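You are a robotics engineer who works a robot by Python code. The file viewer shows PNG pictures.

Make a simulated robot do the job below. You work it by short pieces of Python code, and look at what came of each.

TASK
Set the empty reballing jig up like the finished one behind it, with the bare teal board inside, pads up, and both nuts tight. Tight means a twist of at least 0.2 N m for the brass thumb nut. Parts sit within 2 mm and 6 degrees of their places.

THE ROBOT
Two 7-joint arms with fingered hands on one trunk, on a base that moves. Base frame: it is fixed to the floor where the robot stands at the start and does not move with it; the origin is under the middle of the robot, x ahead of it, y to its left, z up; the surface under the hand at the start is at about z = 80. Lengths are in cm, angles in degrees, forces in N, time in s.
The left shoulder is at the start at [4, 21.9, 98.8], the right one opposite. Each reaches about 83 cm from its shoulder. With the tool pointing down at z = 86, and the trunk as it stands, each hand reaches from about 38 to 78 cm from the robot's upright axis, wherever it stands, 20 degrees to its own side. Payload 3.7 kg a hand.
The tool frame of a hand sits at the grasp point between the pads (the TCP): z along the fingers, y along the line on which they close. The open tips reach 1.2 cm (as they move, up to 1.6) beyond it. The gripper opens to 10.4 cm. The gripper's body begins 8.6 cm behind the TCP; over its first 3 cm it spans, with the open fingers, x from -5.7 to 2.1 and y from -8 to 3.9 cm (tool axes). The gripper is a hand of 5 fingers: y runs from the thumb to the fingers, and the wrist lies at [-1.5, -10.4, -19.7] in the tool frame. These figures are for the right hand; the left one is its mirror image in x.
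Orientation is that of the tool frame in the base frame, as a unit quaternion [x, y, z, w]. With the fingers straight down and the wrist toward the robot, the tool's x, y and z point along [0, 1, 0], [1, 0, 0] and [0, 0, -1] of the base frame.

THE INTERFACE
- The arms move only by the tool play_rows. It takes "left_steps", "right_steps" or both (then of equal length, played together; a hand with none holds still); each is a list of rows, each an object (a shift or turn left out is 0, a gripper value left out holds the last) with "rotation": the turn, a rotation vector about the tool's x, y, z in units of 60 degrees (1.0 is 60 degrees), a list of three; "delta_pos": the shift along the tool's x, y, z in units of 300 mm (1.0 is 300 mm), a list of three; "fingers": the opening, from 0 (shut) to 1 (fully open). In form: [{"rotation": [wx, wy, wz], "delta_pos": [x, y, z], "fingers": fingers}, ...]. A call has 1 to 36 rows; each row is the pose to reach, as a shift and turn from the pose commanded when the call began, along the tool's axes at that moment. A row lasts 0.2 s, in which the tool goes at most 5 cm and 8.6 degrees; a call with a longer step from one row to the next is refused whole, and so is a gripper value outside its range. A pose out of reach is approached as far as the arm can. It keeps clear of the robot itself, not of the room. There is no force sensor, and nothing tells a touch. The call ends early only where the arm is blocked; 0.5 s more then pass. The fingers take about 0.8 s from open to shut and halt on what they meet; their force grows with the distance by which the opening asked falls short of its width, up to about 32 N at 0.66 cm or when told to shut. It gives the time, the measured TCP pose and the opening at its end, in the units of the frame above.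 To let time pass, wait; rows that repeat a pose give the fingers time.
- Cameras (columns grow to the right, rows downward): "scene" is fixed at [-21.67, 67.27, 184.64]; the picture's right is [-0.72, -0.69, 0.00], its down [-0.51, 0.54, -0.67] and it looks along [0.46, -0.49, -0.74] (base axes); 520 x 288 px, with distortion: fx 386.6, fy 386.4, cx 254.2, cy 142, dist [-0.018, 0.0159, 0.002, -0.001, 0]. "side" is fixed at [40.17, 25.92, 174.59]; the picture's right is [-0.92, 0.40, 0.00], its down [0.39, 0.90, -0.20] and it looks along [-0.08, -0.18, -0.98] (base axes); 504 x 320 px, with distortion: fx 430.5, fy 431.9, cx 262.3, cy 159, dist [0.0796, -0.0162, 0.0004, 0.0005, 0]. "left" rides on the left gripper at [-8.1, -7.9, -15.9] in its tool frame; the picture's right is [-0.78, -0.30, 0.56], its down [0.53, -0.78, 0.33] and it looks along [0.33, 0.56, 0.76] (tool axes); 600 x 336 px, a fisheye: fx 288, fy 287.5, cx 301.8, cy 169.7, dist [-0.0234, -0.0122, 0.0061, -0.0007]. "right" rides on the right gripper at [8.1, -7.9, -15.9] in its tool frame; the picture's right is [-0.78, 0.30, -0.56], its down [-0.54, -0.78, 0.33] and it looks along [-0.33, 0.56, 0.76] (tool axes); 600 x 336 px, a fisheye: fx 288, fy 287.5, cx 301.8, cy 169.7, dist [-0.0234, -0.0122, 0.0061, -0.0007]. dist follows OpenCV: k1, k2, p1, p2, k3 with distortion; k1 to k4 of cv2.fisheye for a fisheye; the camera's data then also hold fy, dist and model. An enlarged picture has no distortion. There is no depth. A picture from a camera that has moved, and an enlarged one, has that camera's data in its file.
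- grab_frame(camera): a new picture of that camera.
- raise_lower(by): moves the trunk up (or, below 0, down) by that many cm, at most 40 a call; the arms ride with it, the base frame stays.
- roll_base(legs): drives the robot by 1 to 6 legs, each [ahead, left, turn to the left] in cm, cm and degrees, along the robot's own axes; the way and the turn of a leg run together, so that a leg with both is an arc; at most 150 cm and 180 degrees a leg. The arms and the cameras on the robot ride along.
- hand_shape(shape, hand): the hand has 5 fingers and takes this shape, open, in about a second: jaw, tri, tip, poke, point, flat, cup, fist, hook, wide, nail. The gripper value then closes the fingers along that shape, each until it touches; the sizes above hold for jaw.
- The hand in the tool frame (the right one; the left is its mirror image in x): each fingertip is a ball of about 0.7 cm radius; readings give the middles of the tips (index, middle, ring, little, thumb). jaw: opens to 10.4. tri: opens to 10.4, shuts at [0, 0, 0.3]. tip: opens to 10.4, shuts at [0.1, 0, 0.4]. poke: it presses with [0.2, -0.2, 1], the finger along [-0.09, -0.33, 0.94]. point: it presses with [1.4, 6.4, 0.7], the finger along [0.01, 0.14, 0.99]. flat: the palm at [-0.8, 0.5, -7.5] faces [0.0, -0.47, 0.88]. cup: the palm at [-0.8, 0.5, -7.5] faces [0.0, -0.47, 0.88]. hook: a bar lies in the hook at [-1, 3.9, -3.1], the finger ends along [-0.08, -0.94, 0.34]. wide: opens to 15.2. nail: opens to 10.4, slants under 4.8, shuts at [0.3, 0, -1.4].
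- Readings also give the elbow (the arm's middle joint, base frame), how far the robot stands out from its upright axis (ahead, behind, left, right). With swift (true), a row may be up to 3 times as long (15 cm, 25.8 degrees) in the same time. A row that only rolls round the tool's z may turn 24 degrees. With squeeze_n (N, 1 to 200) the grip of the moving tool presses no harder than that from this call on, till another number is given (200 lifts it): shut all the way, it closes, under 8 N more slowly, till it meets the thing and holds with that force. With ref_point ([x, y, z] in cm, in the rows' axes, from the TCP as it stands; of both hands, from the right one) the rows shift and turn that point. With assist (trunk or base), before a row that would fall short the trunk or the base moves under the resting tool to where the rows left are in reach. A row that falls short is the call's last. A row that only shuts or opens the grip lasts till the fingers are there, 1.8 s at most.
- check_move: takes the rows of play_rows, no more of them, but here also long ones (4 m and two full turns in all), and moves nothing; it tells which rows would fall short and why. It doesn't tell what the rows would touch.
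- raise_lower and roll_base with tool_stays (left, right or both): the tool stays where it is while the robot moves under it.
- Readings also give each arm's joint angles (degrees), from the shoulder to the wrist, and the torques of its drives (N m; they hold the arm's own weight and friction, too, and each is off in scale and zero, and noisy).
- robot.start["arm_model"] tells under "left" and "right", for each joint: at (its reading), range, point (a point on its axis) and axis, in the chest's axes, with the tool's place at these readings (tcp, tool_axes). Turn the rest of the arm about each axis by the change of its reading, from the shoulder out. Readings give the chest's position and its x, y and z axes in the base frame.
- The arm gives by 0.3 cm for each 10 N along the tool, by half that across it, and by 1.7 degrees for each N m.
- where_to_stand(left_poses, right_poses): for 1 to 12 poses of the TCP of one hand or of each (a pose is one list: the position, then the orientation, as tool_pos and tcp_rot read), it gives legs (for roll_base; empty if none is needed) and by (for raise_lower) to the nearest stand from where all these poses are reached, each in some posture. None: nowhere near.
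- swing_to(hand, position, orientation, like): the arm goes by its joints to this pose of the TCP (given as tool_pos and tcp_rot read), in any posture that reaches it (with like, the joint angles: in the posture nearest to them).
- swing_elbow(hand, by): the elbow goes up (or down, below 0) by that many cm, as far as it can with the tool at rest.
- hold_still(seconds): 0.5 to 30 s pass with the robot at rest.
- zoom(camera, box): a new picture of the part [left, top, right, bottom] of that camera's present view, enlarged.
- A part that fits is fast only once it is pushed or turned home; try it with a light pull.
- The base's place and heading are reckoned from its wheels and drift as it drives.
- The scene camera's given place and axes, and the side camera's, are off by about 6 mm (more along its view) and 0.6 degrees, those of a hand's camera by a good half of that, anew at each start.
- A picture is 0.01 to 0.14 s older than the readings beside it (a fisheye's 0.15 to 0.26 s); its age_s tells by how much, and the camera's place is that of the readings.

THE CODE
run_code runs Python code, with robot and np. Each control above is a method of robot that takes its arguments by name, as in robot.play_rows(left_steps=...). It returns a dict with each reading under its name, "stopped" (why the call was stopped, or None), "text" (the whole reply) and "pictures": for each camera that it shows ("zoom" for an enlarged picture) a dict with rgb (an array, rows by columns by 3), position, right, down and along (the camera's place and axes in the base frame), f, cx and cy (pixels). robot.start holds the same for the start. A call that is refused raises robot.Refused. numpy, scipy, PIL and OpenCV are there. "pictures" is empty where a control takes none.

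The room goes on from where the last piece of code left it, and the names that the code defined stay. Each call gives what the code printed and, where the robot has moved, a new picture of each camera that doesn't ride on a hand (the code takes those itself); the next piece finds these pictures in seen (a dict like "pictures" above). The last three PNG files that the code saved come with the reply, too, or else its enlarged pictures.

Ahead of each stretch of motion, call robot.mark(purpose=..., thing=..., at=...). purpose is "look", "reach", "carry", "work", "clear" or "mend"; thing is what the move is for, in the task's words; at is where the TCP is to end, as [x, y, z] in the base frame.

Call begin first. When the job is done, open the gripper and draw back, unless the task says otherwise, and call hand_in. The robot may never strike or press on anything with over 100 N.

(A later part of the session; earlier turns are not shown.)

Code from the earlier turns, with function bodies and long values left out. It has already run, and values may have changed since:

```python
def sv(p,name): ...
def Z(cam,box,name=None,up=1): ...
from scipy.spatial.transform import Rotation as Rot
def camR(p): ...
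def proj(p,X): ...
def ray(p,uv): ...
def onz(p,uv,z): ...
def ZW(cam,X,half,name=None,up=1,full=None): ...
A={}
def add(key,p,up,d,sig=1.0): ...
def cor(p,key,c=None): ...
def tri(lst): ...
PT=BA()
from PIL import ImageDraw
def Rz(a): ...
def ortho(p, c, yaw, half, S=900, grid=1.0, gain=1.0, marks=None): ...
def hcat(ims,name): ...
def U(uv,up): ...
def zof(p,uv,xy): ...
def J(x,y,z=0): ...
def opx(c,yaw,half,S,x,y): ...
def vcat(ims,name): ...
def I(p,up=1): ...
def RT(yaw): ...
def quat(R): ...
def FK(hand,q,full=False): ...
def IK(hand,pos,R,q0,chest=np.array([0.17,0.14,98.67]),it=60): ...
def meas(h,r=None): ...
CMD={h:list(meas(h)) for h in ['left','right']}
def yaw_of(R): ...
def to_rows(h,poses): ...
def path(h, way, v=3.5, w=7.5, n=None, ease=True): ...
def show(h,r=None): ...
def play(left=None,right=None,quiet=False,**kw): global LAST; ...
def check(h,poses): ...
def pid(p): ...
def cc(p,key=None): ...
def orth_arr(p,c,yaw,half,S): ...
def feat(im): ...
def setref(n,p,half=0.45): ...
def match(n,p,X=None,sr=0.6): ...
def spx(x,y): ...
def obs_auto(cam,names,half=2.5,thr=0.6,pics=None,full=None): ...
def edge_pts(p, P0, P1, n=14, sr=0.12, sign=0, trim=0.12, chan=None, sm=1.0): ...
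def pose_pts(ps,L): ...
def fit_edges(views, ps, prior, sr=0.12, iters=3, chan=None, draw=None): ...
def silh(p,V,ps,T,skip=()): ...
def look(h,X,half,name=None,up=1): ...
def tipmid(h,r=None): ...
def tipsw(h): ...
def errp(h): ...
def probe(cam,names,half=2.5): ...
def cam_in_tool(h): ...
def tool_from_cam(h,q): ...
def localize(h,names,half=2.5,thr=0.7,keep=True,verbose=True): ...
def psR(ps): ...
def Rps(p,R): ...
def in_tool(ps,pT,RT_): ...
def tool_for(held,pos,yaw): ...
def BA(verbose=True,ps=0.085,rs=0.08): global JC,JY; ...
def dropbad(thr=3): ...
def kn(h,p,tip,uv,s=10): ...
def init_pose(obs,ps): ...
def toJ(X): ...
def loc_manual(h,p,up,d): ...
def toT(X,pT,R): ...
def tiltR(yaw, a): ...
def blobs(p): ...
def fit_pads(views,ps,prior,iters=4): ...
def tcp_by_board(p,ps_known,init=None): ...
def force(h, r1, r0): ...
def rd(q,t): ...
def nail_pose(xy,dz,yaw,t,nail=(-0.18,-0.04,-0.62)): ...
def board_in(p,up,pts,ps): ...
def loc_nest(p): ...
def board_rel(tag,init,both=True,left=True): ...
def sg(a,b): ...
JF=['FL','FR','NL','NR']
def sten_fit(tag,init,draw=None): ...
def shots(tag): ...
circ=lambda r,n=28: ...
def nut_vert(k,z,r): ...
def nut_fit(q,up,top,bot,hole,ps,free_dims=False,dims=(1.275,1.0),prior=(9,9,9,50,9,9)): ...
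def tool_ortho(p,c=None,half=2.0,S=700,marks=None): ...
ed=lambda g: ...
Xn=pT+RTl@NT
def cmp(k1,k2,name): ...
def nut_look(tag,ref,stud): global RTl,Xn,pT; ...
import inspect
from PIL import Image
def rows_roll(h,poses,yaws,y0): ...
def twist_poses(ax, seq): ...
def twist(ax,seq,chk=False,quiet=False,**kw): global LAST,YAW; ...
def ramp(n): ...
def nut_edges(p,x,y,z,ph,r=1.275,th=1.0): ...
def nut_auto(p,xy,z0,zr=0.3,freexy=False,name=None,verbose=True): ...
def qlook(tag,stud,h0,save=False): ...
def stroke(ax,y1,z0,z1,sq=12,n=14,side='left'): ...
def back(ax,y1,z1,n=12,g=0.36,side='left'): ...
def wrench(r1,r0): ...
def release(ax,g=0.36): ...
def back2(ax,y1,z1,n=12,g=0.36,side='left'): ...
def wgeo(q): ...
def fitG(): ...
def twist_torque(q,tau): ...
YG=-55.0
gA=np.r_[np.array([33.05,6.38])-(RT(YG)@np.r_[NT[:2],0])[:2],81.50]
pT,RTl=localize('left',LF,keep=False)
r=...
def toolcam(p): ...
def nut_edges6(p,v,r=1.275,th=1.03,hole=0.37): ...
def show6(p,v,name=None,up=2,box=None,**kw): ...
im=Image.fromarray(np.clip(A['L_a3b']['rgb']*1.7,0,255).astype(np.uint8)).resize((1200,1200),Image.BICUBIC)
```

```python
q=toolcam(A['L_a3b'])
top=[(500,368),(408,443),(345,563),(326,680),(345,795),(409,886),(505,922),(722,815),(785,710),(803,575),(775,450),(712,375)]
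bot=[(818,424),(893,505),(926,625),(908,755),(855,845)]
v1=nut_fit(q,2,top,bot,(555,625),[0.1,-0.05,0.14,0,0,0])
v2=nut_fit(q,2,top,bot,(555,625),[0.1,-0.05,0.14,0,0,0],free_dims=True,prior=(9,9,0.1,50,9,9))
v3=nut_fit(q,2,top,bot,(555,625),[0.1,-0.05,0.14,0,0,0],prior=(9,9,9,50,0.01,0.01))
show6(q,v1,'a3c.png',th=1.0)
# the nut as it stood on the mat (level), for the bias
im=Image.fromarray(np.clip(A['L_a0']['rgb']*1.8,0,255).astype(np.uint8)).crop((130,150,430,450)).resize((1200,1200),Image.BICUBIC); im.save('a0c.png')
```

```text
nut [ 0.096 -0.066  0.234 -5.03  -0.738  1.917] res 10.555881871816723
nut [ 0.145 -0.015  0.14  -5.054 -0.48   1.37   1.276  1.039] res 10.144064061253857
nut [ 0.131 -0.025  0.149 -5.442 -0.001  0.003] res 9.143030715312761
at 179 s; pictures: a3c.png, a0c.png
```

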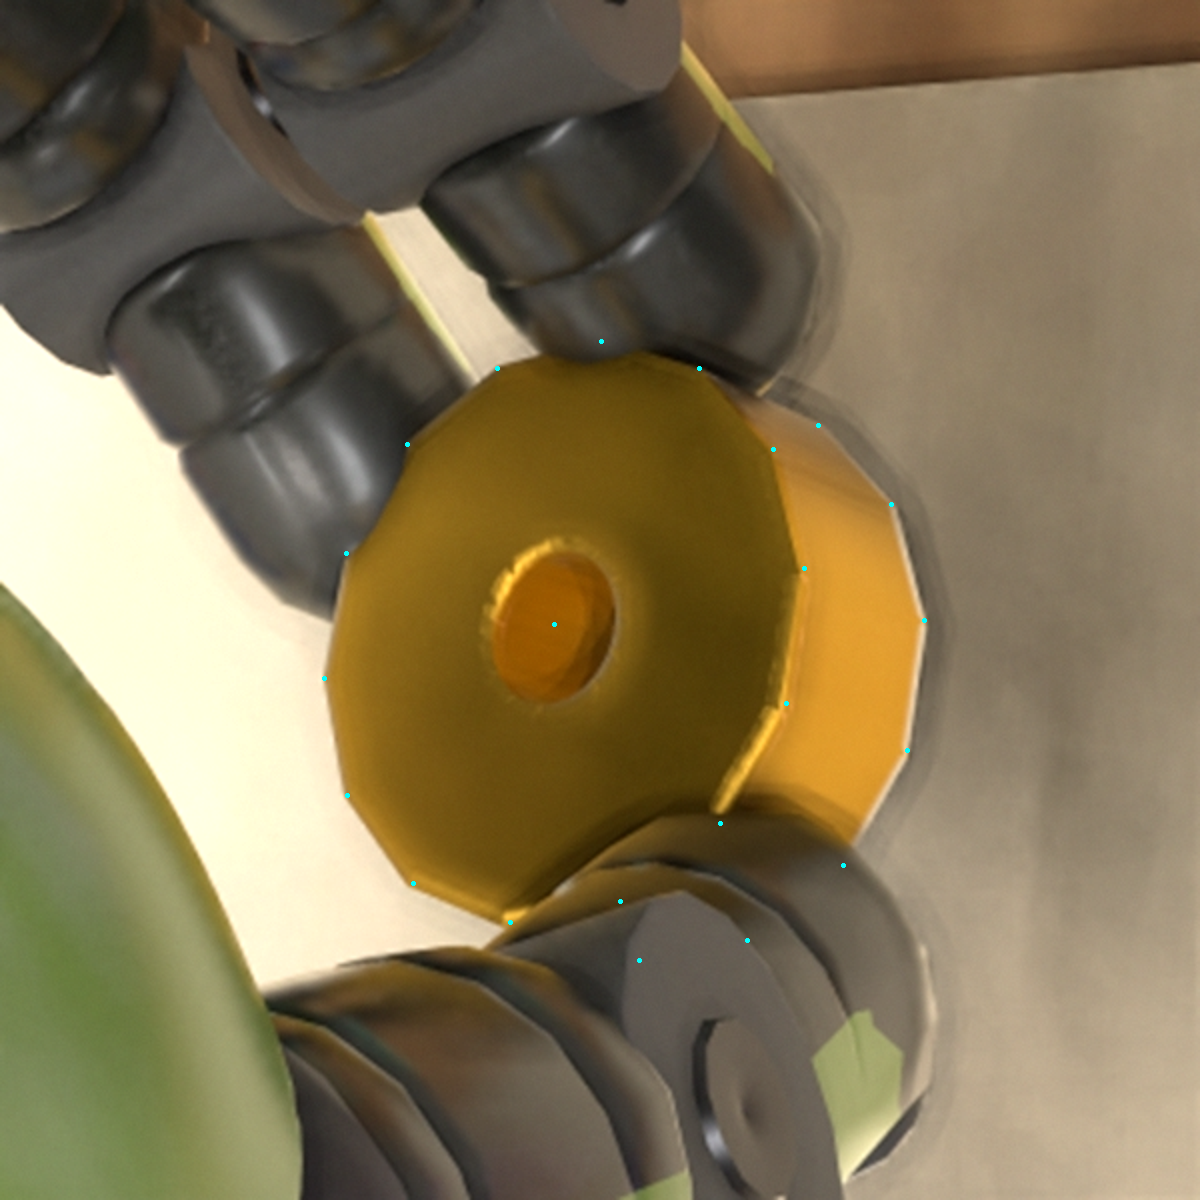

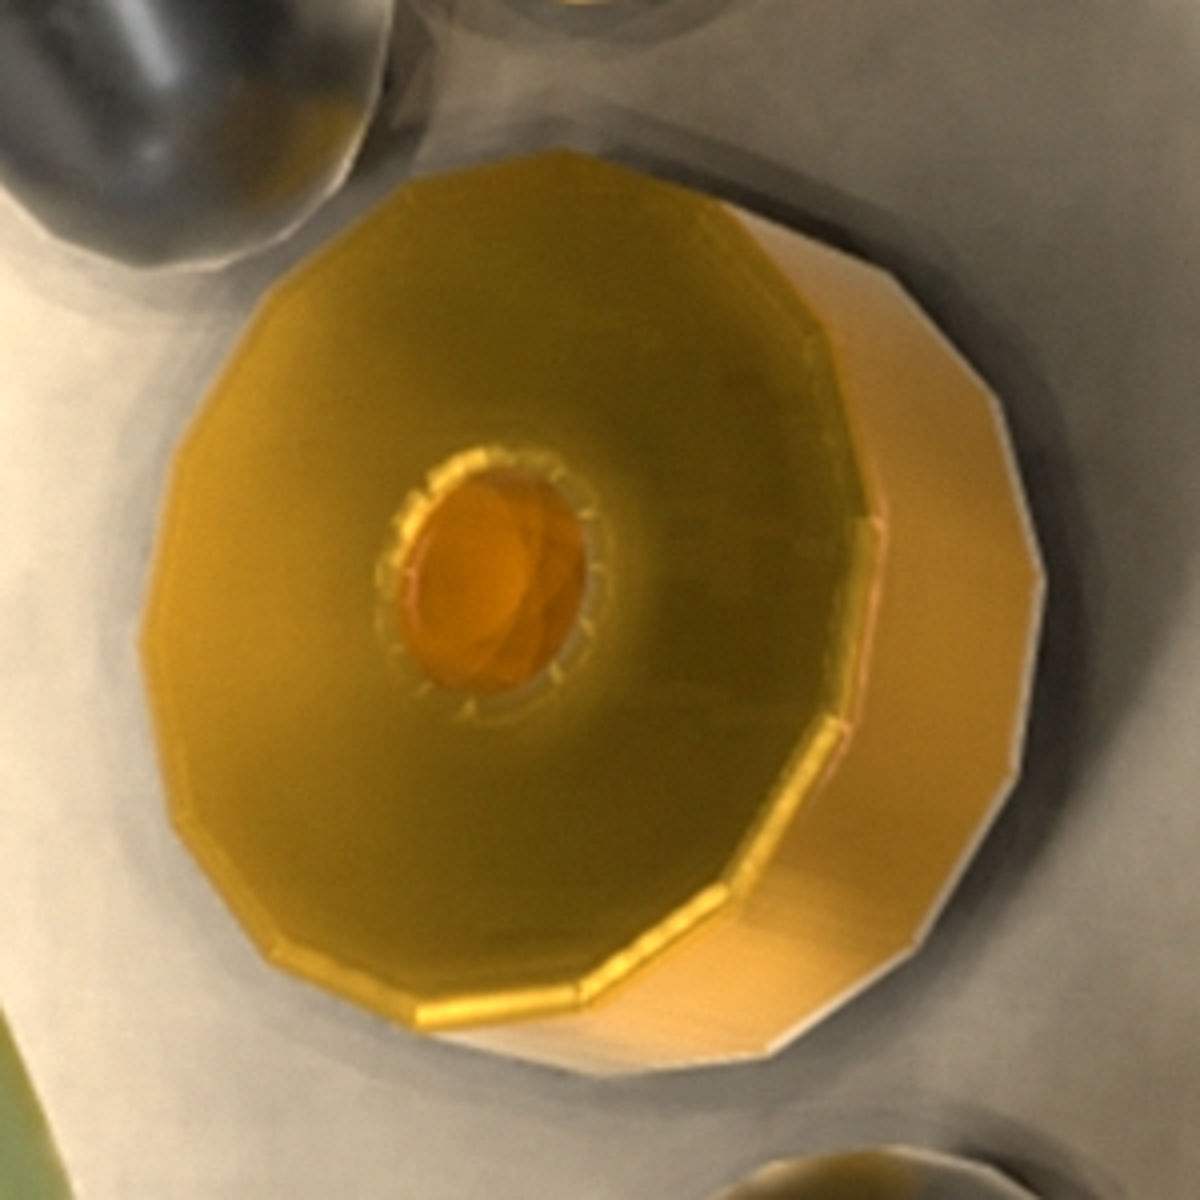

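```python
q0=toolcam(A['L_a0']); f=lambda L:[(x+130*4,y+150*4) for x,y in L]
t0=f([(567,150),(410,183),(265,297),(173,462),(139,645),(172,825),(270,965),(415,1032),(583,1012),(745,905),(855,740),(886,520),(833,325),(722,200)])
b0=f([(886,272),(1000,398),(1046,582),(1020,778),(920,950),(770,1058),(600,1078)])
w1=nut_fit(q0,4,t0,b0,f([(495,580)])[0],[0,0,0.25,0,0,0],free_dims=True,prior=(9,9,0.02,50,9,9))
top=[(500,368),(408,443),(326,680),(345,795),(409,886),(505,922),(787,708),(805,572),(775,450)]
bot=[(818,424),(893,505),(926,625),(908,755)]
v1=nut_fit(q,2,top,bot,(555,625),[0.1,-0.05,0.2,0,0,0],dims=tuple(w1[6:8]))
```

```text
nut [-0.126  0.032  0.25  -7.018  0.381 -0.578  1.3    1.002] res 3.625721175826243
nut [ 0.18   0.027  0.073 -5.488 -1.164  2.333] res 1.6685902064002676
at 179 s; pictures: none, as the robot has not moved
```

```python
LF=JF+['bhL','bhR']
NT2=np.array([-0.02,0.14,-0.16])            # top centre in tool axes
tilt=Rot.from_rotvec(np.radians([-1.1,2.3,0])).as_matrix()   # in the frame x=tool y,y=tool x,z=up
Mt=np.array([[0,1,0],[1,0,0],[0,0,-1.]])
axis_t=Mt@(tilt@[0,0,1.])                    # nut's up axis in tool axes
NB2=NT2-1.44*axis_t
Rh=Rz(YG)@tilt.T@Mt; print(Rh@axis_t,NB2)
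hv=PT['sR']+[0,0,0.4]-Rh@NB2+[0.03,0,0.05]; print(hv)
p=CMD['left'][0].copy()
ps=path('left',[(p+[0,0.1,1.6],RT(YG),0),(p+[0.15,2.0,3.0],RT(YG),0),(hv+[0,-1.0,0.35],Rh,0),(hv,Rh,0)],v=1.6); ps+= [ps[-1]]*2
for x in ps: print(np.round(x[0],2))
robot.mark(purpose="carry",thing="second brass thumb nut to the right stud",at=[float(x) for x in hv])
r=play(left=ps,squeeze_n=12); r0b=r
print([l for l in r['text'].split('\n') if 'allow' in l or 'elbow' in l])
def nut_look2(tag,ref):
    global pT,RTl,Xn,Xb
    pT,RTl=localize('left',LF,keep=False); Xn=pT+RTl@NT2; Xb=pT+RTl@NB2; print('nut top - stud',Xn-PT['sR'],'bottom',Xb-PT['sR'])
    A['L_'+tag]=look('left',Xn-[0,0,0.5],3.0); A['C_'+tag]=look('scene',Xn-[0,0,1],3.2); A['S_'+tag]=look('side',Xn-[0,0,1],3.2)
    cmp('L_'+ref,'L_'+tag,tag+'a.png')
    hcat([ortho(cc(A[k+tag]),np.r_[PT['sR'][:2],Xn[2]],0,2.0,500,marks=[circ(1.28),circ(0.37)]) for k in ('L_','C_','S_')],tag+'b.png')
nut_look2('a4','a3')
p=robot.grab_frame(camera='left')['pictures']['left']; Image.fromarray(p['rgb']).resize((1200,672),Image.LANCZOS).save('m6_left.png')
```

```text
[-0.  0.  1.] [-0.048  0.082  1.279]
[33.553 12.632 85.653]
[33.12  6.37 83.68]
[33.13  6.53 84.82]
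[33.23  7.8  85.87]
[33.36  9.25 86.  ]
[33.52 10.8  86.  ]
[33.55 12.07 85.91]
[33.55 12.63 85.65]
[33.55 12.63 85.65]
[33.55 12.63 85.65]
left t 181.5 pos [33.44 12.75 85.54] yaw -54.97 err [-0.113  0.118 -0.113] rot err [0.38 0.02 0.06] w 2.0 stopped None
   q [134.0, 61.5, -123.8, 140.3, 90.9, -42.9, 24.2] tau [7.84, -4.29, 5.55, -2.33, -0.19, 0.89, -0.03] chest [0.02, 0.07, 99.01]
   tips [-0.9, 1.68, 0.45] [0.78, 1.68, 0.36] [0.02, -1.48, 0.16]
['left_elbow: [16.85, 49.28, 110.02]', 'right_elbow: [31.92, -30.17, 112.31]', "left joints allow a turn about the tool's z of: [210.0, -10.0]"]
left seen ['NR'] res 0.05 c [-0.018 -0.126  0.019 -0.024  0.006  0.004] 
   TCP [33.473 12.682 85.632] yaw -54.74 vs cmd [-0.08   0.05  -0.022] [0.334 0.022 0.289]
nut top - stud [-0.049  0.049  1.868] bottom [-0.05   0.057  0.428]
at 182 s; pictures: scene, side, a4a.png, a4b.png, m6_left.png
```

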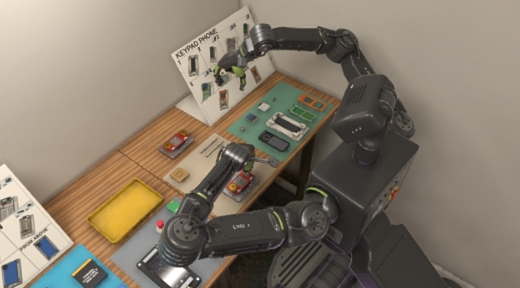

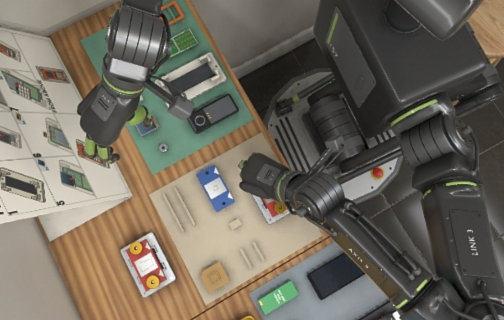

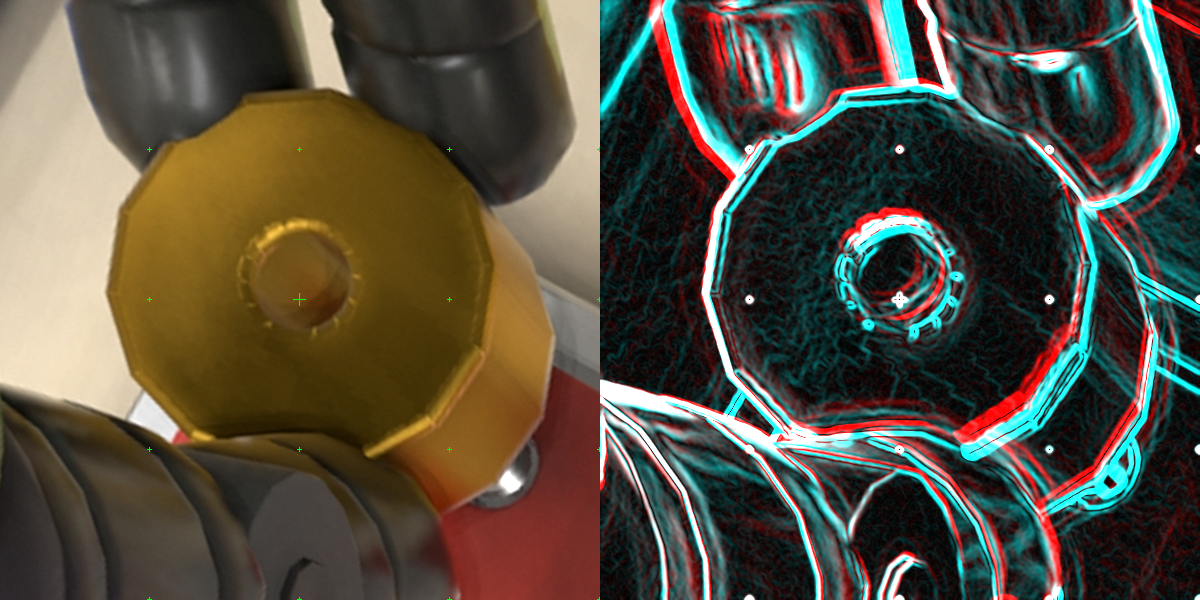

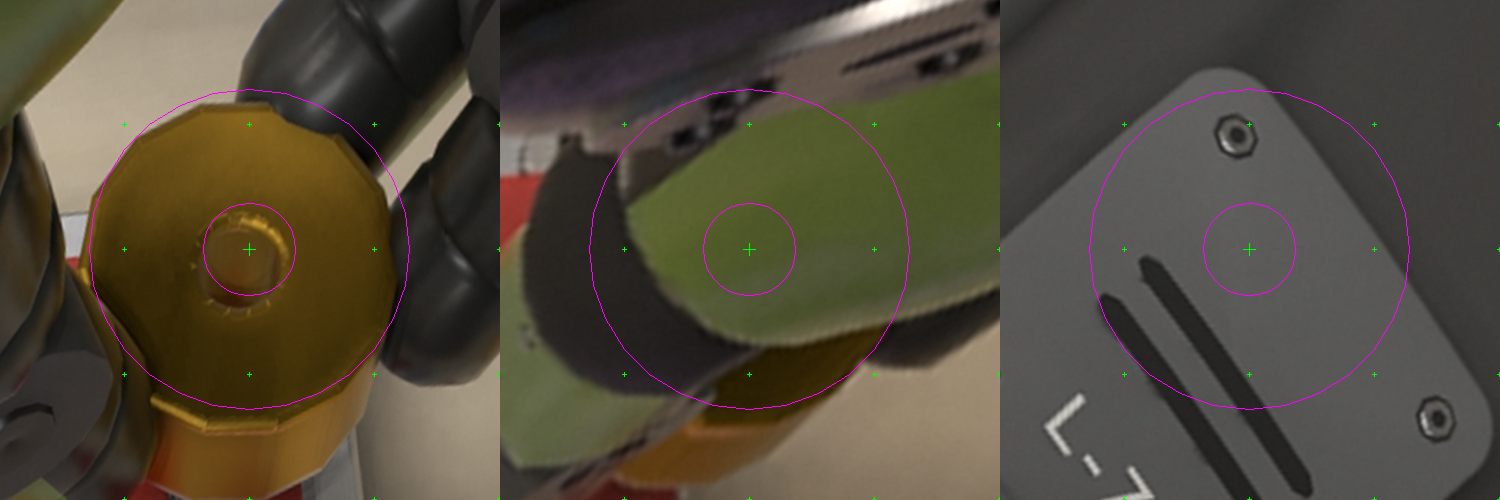

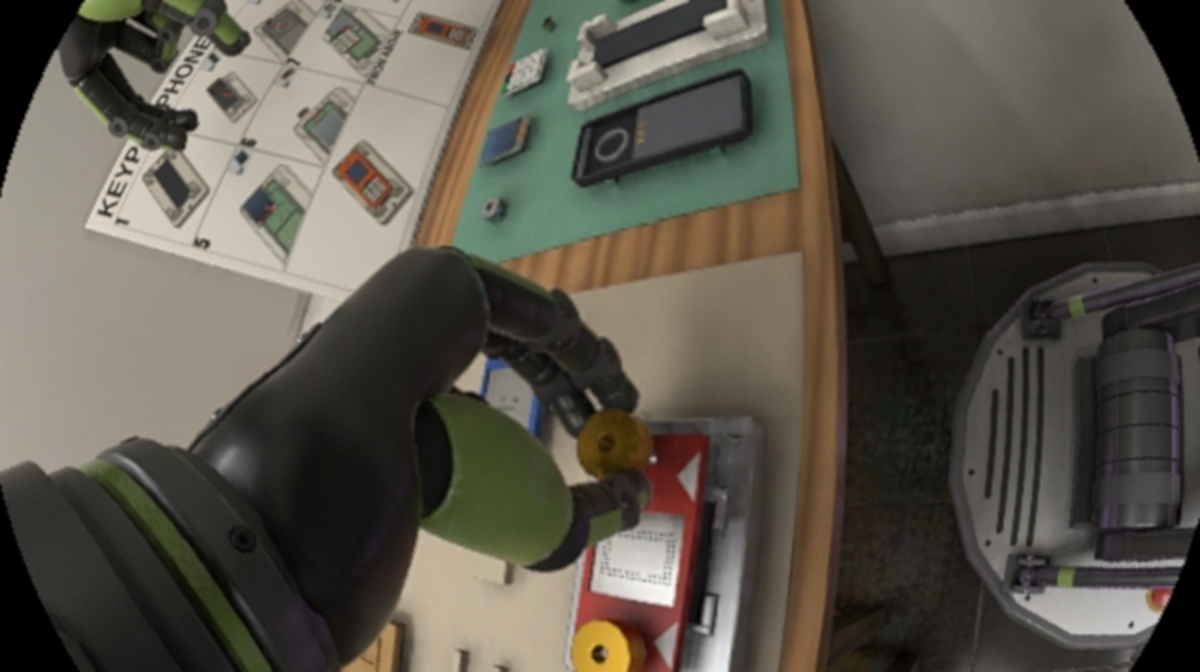

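```python
PT['jtR']=PT['jtR']+[-0.143,0.012,0]; PT['jtL']=PT['jtL']+[-0.032,0.035,0]
LF=JF+['bhL','bhR','jtR','jtL']
nut_look2('a5','a3')
pz=look('left',PT['sR']+[0,0,0.6],2.4); A['L_a5z']=pz; q=cc(pz)
o=Image.fromarray(np.clip(pz['rgb']*1.6,0,255).astype(np.uint8)).resize((1200,1200),Image.BICUBIC); d=ImageDraw.Draw(o)
for z in (83.03,83.93):
    uv=(proj(q,np.array([np.r_[PT['sR'][:2]+c,z] for c in np.array(circ(0.3))]))+.5)*2-.5; d.line([tuple(x) for x in uv]+[tuple(uv[0])],fill=(0,255,255))
o.save('a5c.png')
Image.fromarray(np.clip(A['C_a5']['rgb']*1.6,0,255).astype(np.uint8)).resize((A['C_a5']['rgb'].shape[1]*3,A['C_a5']['rgb'].shape[0]*3),Image.BICUBIC).save('a5d.png')
```

```text
left seen ['NR', 'jtR', 'jtL'] res 0.51 c [ 0.001 -0.124  0.129 -0.033 -0.028 -0.115] 
   TCP [33.524 12.646 85.537] yaw -54.85 vs cmd [-0.029  0.014 -0.116] [0.401 0.018 0.184]
nut top - stud [0.001 0.013 1.773] bottom [0.001 0.023 0.333]
at 182 s; pictures: a5b.png, a5c.png, a5d.png
```

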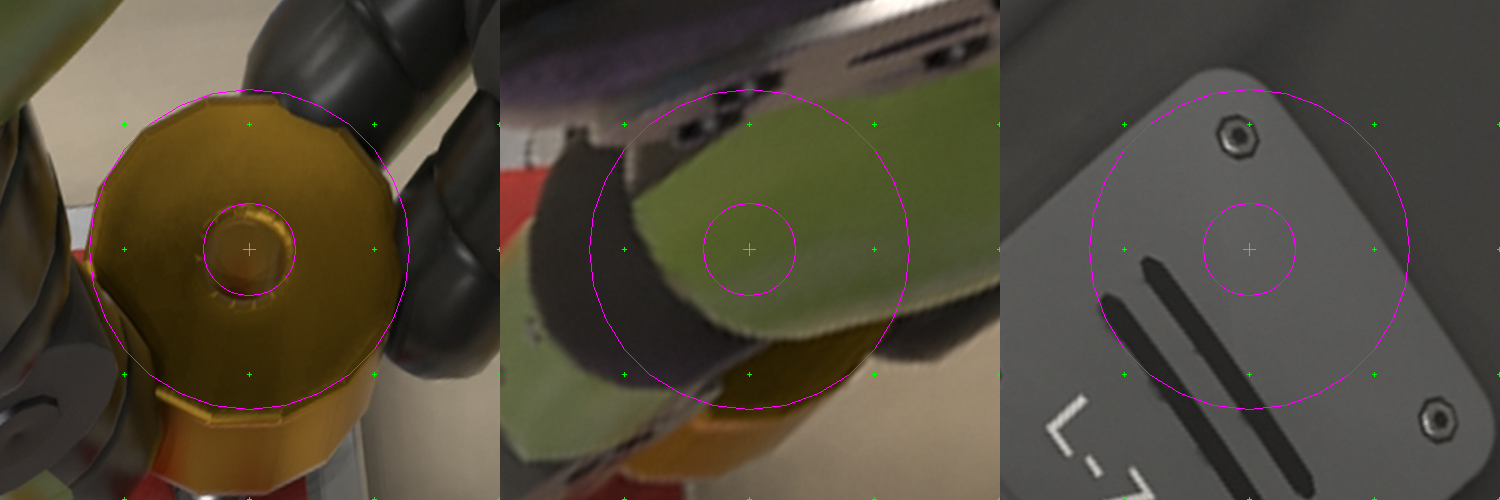

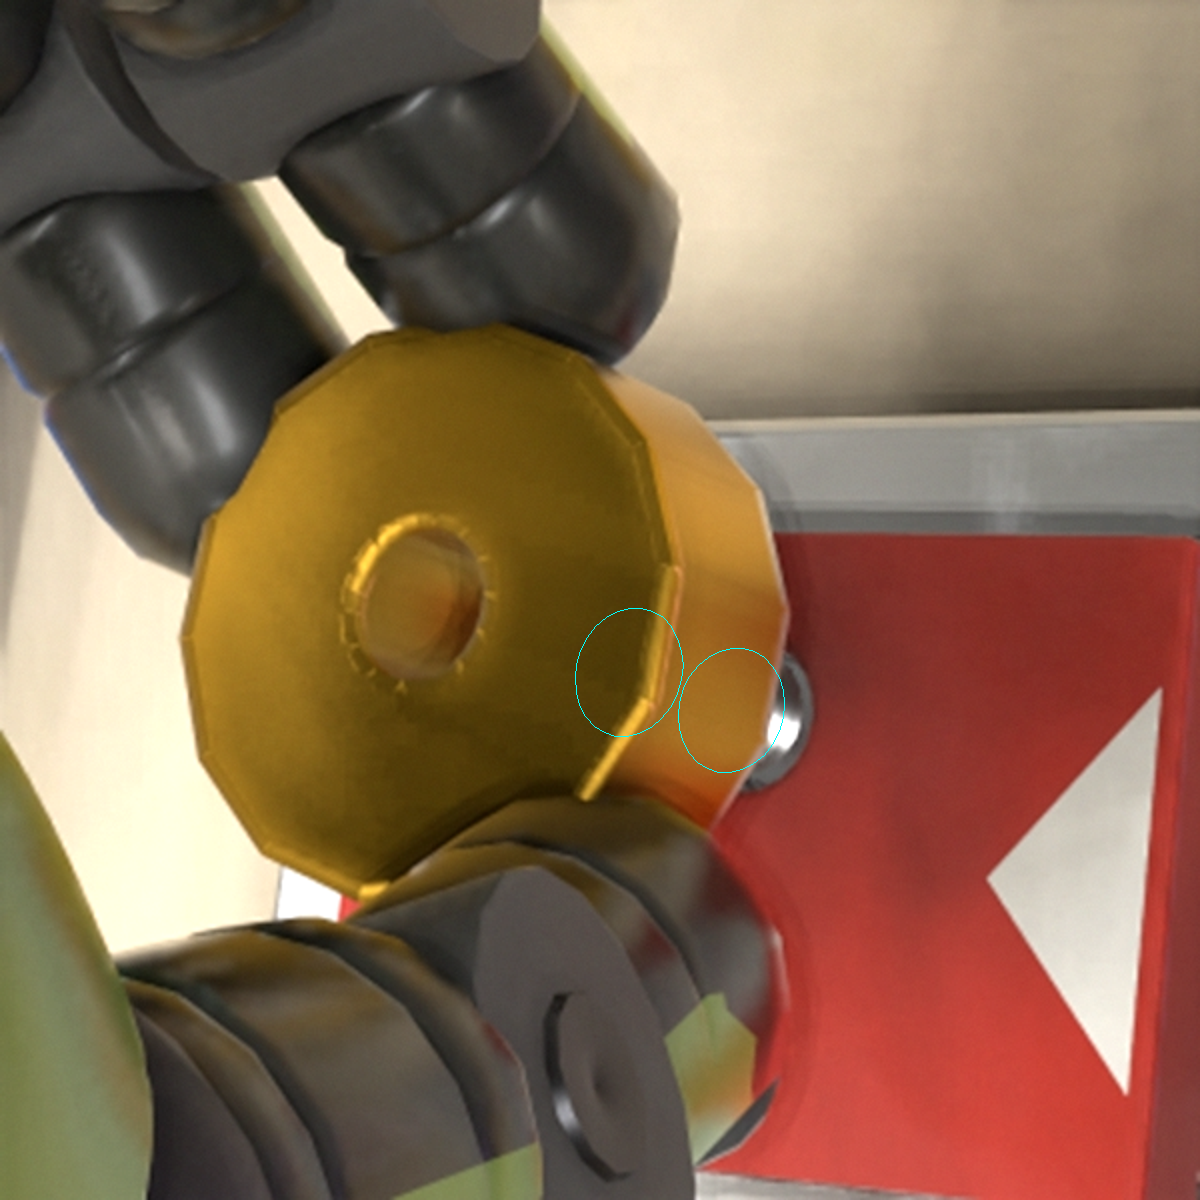

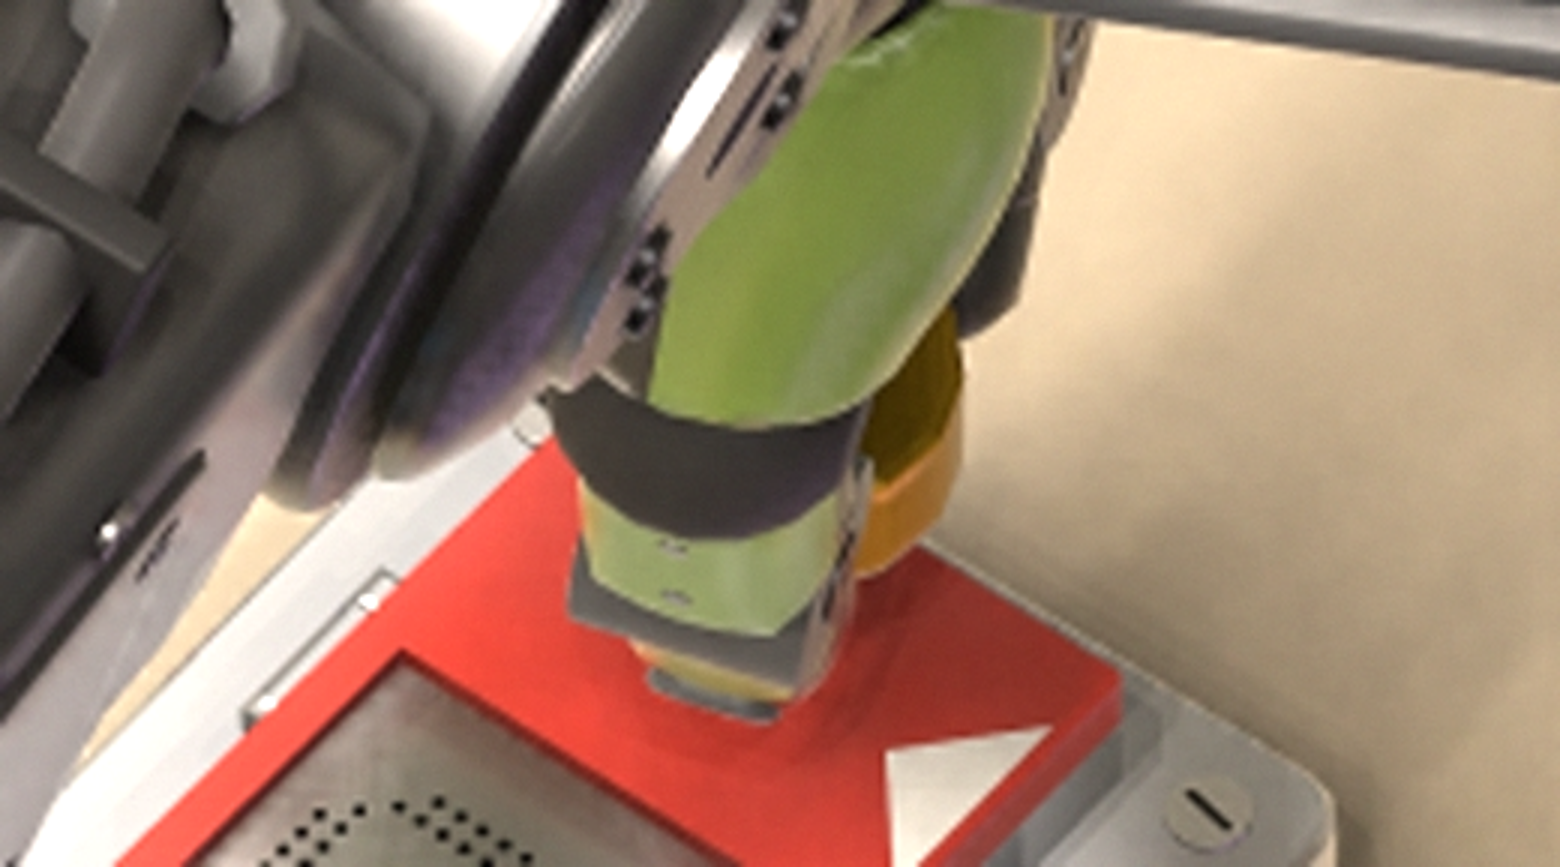

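```python
p=CMD['left'][0].copy(); d=np.array([0.03,-0.03,0])
robot.mark(purpose="carry",thing="second brass thumb nut onto the right stud",at=[float(x) for x in p+d+[0,0,-0.58]])
r=play(left=[(p+d+[0,0,-0.15],Rh,0),(p+d+[0,0,-0.32],Rh,0),(p+d+[0,0,-0.47],Rh,0),(p+d+[0,0,-0.58],Rh,0),(p+d+[0,0,-0.58],Rh,0)],squeeze_n=12)
print('F',force('left',r,r0b))
nut_look2('a6','a5')
```

```text
left t 182.6 pos [33.43 12.93 85.1 ] yaw -54.96 err [-0.153  0.328  0.027] rot err [0.35 0.13 0.06] w 2.03 stopped None
   q [133.2, 61.8, -124.2, 140.5, 89.6, -42.5, 24.5] tau [7.48, -4.44, 5.22, -2.32, -0.4, 0.63, 0.0] chest [0.01, 0.06, 99.01]
   tips [-0.9, 1.68, 0.45] [0.78, 1.68, 0.36] [-0.29, -1.54, 0.16]
F [-0.92  -0.486  1.543]
left seen ['NR', 'jtR', 'jtL'] res 0.45 c [-0.151 -0.134  0.071 -0.027  0.001 -0.099] 
   TCP [33.567 12.714 85.1  ] yaw -54.90 vs cmd [-0.016  0.112  0.027] [0.331 0.086 0.127]
nut top - stud [0.045 0.081 1.336] bottom [ 0.043  0.09  -0.104]
at 183 s; pictures: scene, side, a6a.png, a6b.png
```

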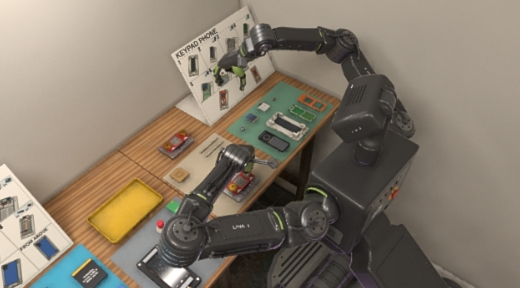

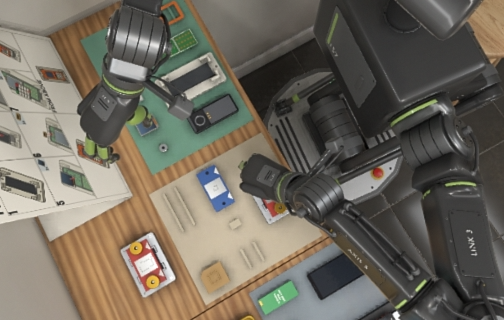

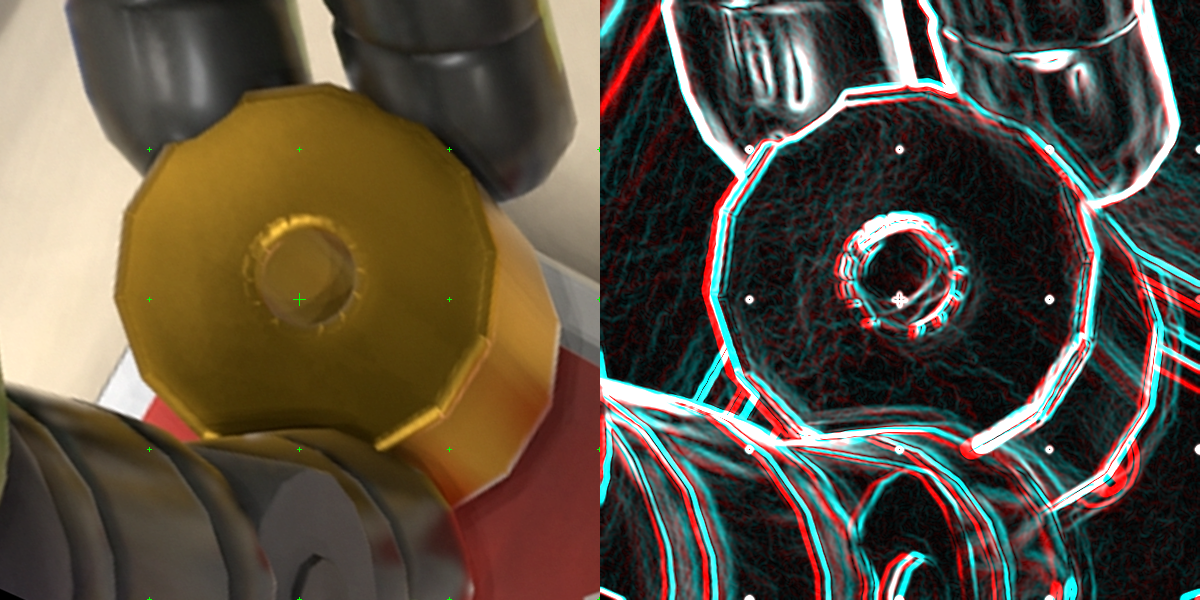

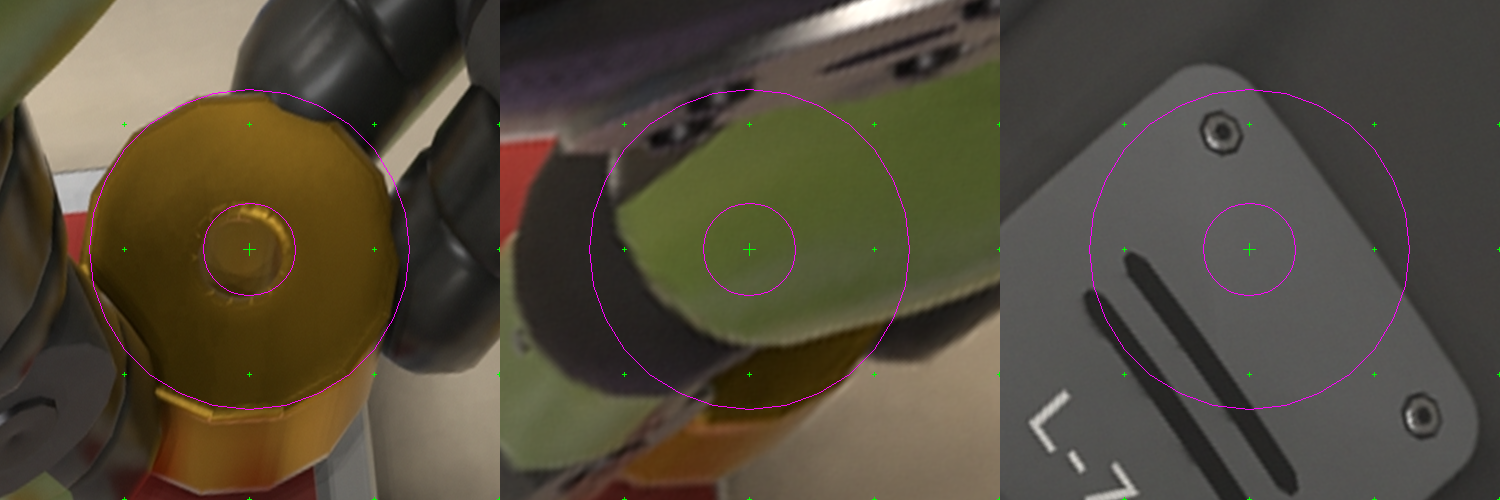

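```python
p=CMD['left'][0].copy(); d=np.array([-0.02,-0.1,0])
robot.mark(purpose="carry",thing="second brass thumb nut onto the right stud",at=[float(x) for x in p+d+[0,0,-0.35]])
r=play(left=[(p+d+[0,0,-0.05],Rh,0),(p+d+[0,0,-0.2],Rh,0),(p+d+[0,0,-0.35],Rh,0),(p+d+[0,0,-0.35],Rh,0)],squeeze_n=12)
print('F',force('left',r,r0b))
nut_look2('a7','a5')
```

```text
left t 183.6 pos [33.54 12.65 84.68] yaw -54.86 err [-0.023  0.148 -0.043] rot err [0.49 0.06 0.18] w 2.04 stopped None
   q [132.6, 61.4, -124.4, 140.8, 88.1, -42.2, 25.7] tau [7.1, -4.58, 4.97, -0.98, 0.26, 0.87, 0.02] chest [0.04, 0.1, 99.01]
   tips [-0.9, 1.68, 0.45] [0.78, 1.68, 0.36] [-0.11, -1.49, 0.2]
F [2.246 0.896 1.582]
left seen ['NR', 'jtR', 'jtL'] res 0.43 c [-0.026 -0.038  0.089 -0.014 -0.016 -0.101] 
   TCP [33.537 12.629 84.678] yaw -54.78 vs cmd [-0.026  0.127 -0.045] [0.406 0.037 0.248]
nut top - stud [ 0.015 -0.004  0.914] bottom [ 0.014  0.006 -0.526]
at 184 s; pictures: scene, side, a7a.png, a7b.png
```

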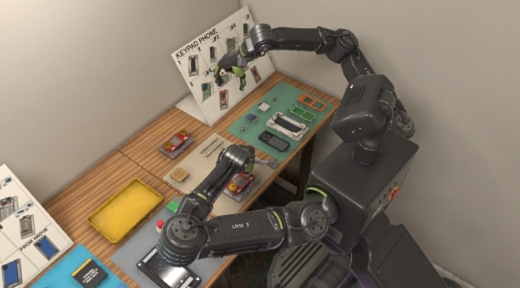

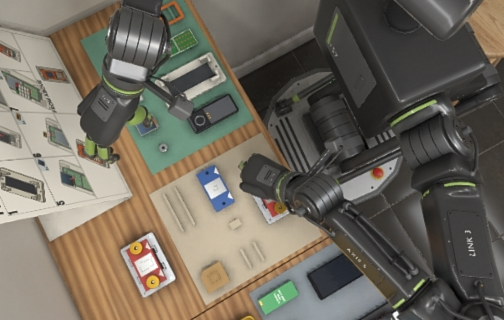

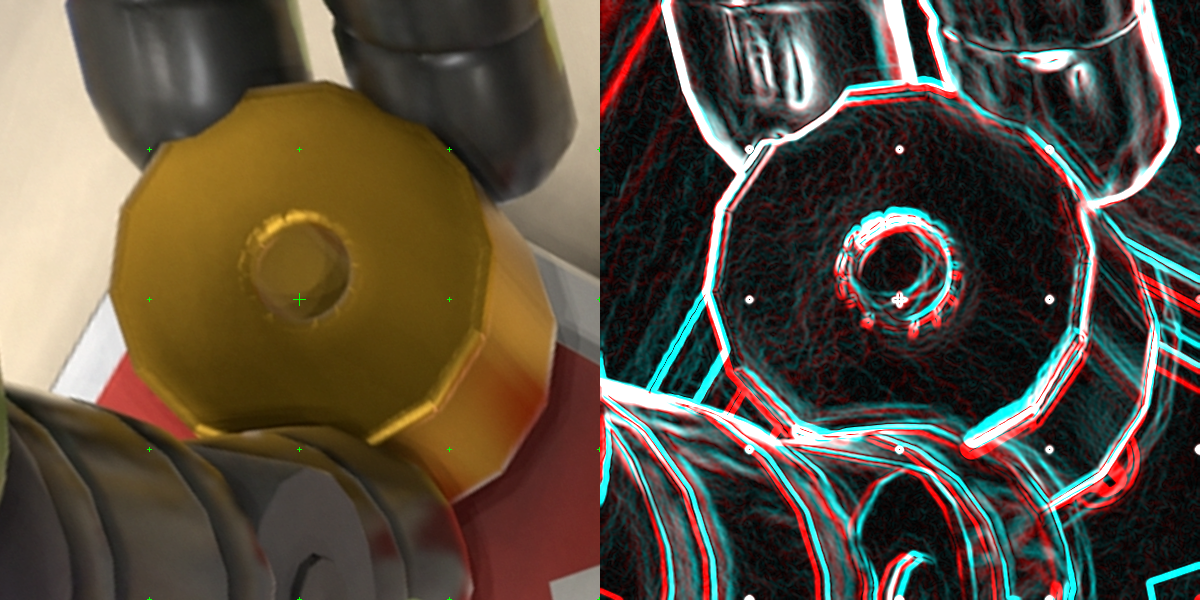

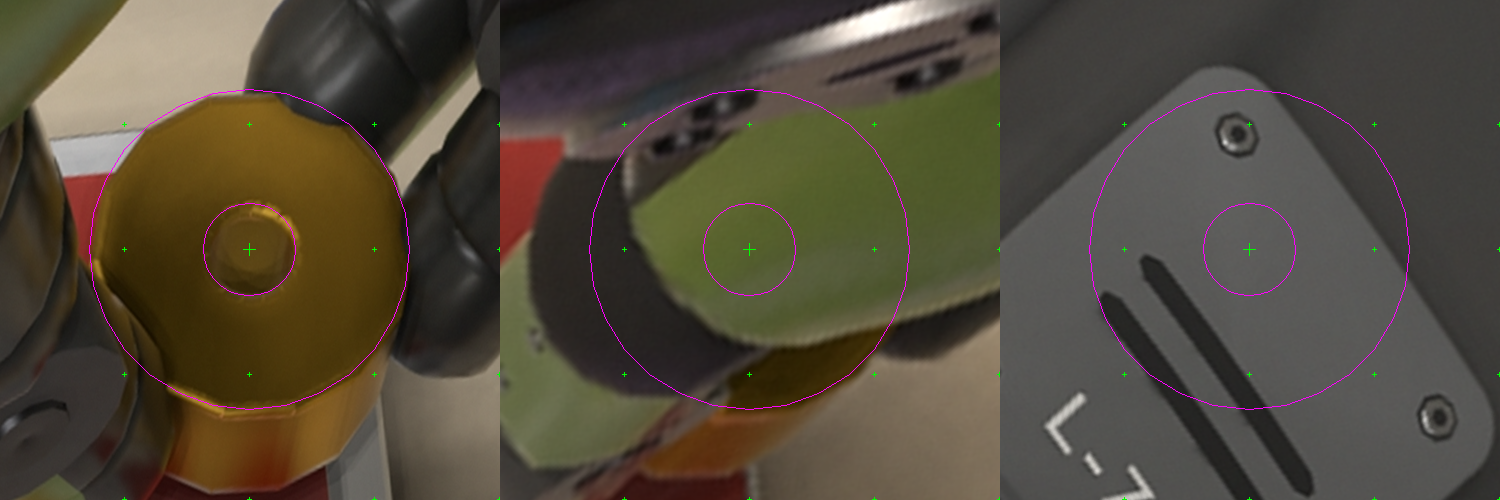

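```python
AXR=np.array([33.62,12.45]); c0=CMD['left'][0]+Rh@NT2; print(c0)
s=ramp(25); ps=[]
for u in s:
    R=Rz(-195*u)@Rh; b=min(1,3*u); c=np.r_[c0[:2]*(1-b)+AXR*b,c0[2]-0.1*b-0.03*u]; ps.append((c-R@NT2,R,0))
ps.append(ps[-1]); check('left',ps)
robot.mark(purpose="work",thing="screw the second brass thumb nut onto the right stud",at=[float(x) for x in ps[-1][0]])
r=play(left=ps,squeeze_n=12); YAW=-250.0
print(twist_torque(r['left_joint angles'],r['left_joint torques']),[l for l in r['text'].split('\n') if 'allow' in l or 'elbow' in l])
nut_look2('a8','a5'); v,o=nut_auto(cc(A['L_a8']),PT['sR'],PT['sR'][2]+0.9); print(v[2]-PT['sR'][2])
p=robot.grab_frame(camera='left')['pictures']['left']; Image.fromarray(p['rgb']).resize((1200,672),Image.LANCZOS).save('m7_left.png')
```

```text
[33.621 12.379 84.888]
left hand would fall short: row 23 (row 23: joint 4 at its end (1 is at the shoulder); short by 0.3 cm and 163.0 degrees; another posture of the arm reaches the last pose; with assist the robot looks for a place from which the rows are in reach)
left fingertips at the last pose, as now bent (base frame): [[33.8, 14.3, 84.2], [32.2, 13.7, 84.3], [31.6, 10.9, 91.0], [30.5, 10.3, 91.7], [34.2, 11.0, 84.3]]
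left t 188.9 pos [33.53 12.3  84.68] yaw 110.03 err [-0.114 -0.017  0.087] rot err [0.53 0.22 0.05] w 2.04 stopped None
   q [116.0, 16.4, -109.4, 109.3, 122.0, -110.2, -164.9] tau [11.45, 1.53, 4.36, -0.99, -0.14, -1.16, -0.01] chest [0.25, 0.05, 99.3]
   tips [-0.96, 1.63, 0.4] [0.9, 1.58, 0.41] [-0.09, -1.58, 0.09]
(0.09, array([-1.8,  1.2, -0.7])) ['left_elbow: [32.24, 28.94, 112.3]', 'right_elbow: [31.55, -30.28, 112.46]', "left joints allow a turn about the tool's z of: [10.0, -180.0]"]
left seen ['FL', 'FR', 'bhL', 'bhR', 'jtL'] res 0.38 c [-0.039  0.082  0.034  0.328  0.012  0.707] 
   TCP [33.555 12.423 84.564] yaw 110.74 vs cmd [-0.089  0.106 -0.029] [0.834 0.061 0.754]
nut top - stud [-0.051  0.044  0.802] bottom [-0.053  0.065 -0.637]
nut [33.581 12.509 84.733  1.434] score 3.21
0.8048205614090165
at 189 s; pictures: scene, side, a8a.png, a8b.png, m7_left.png
```

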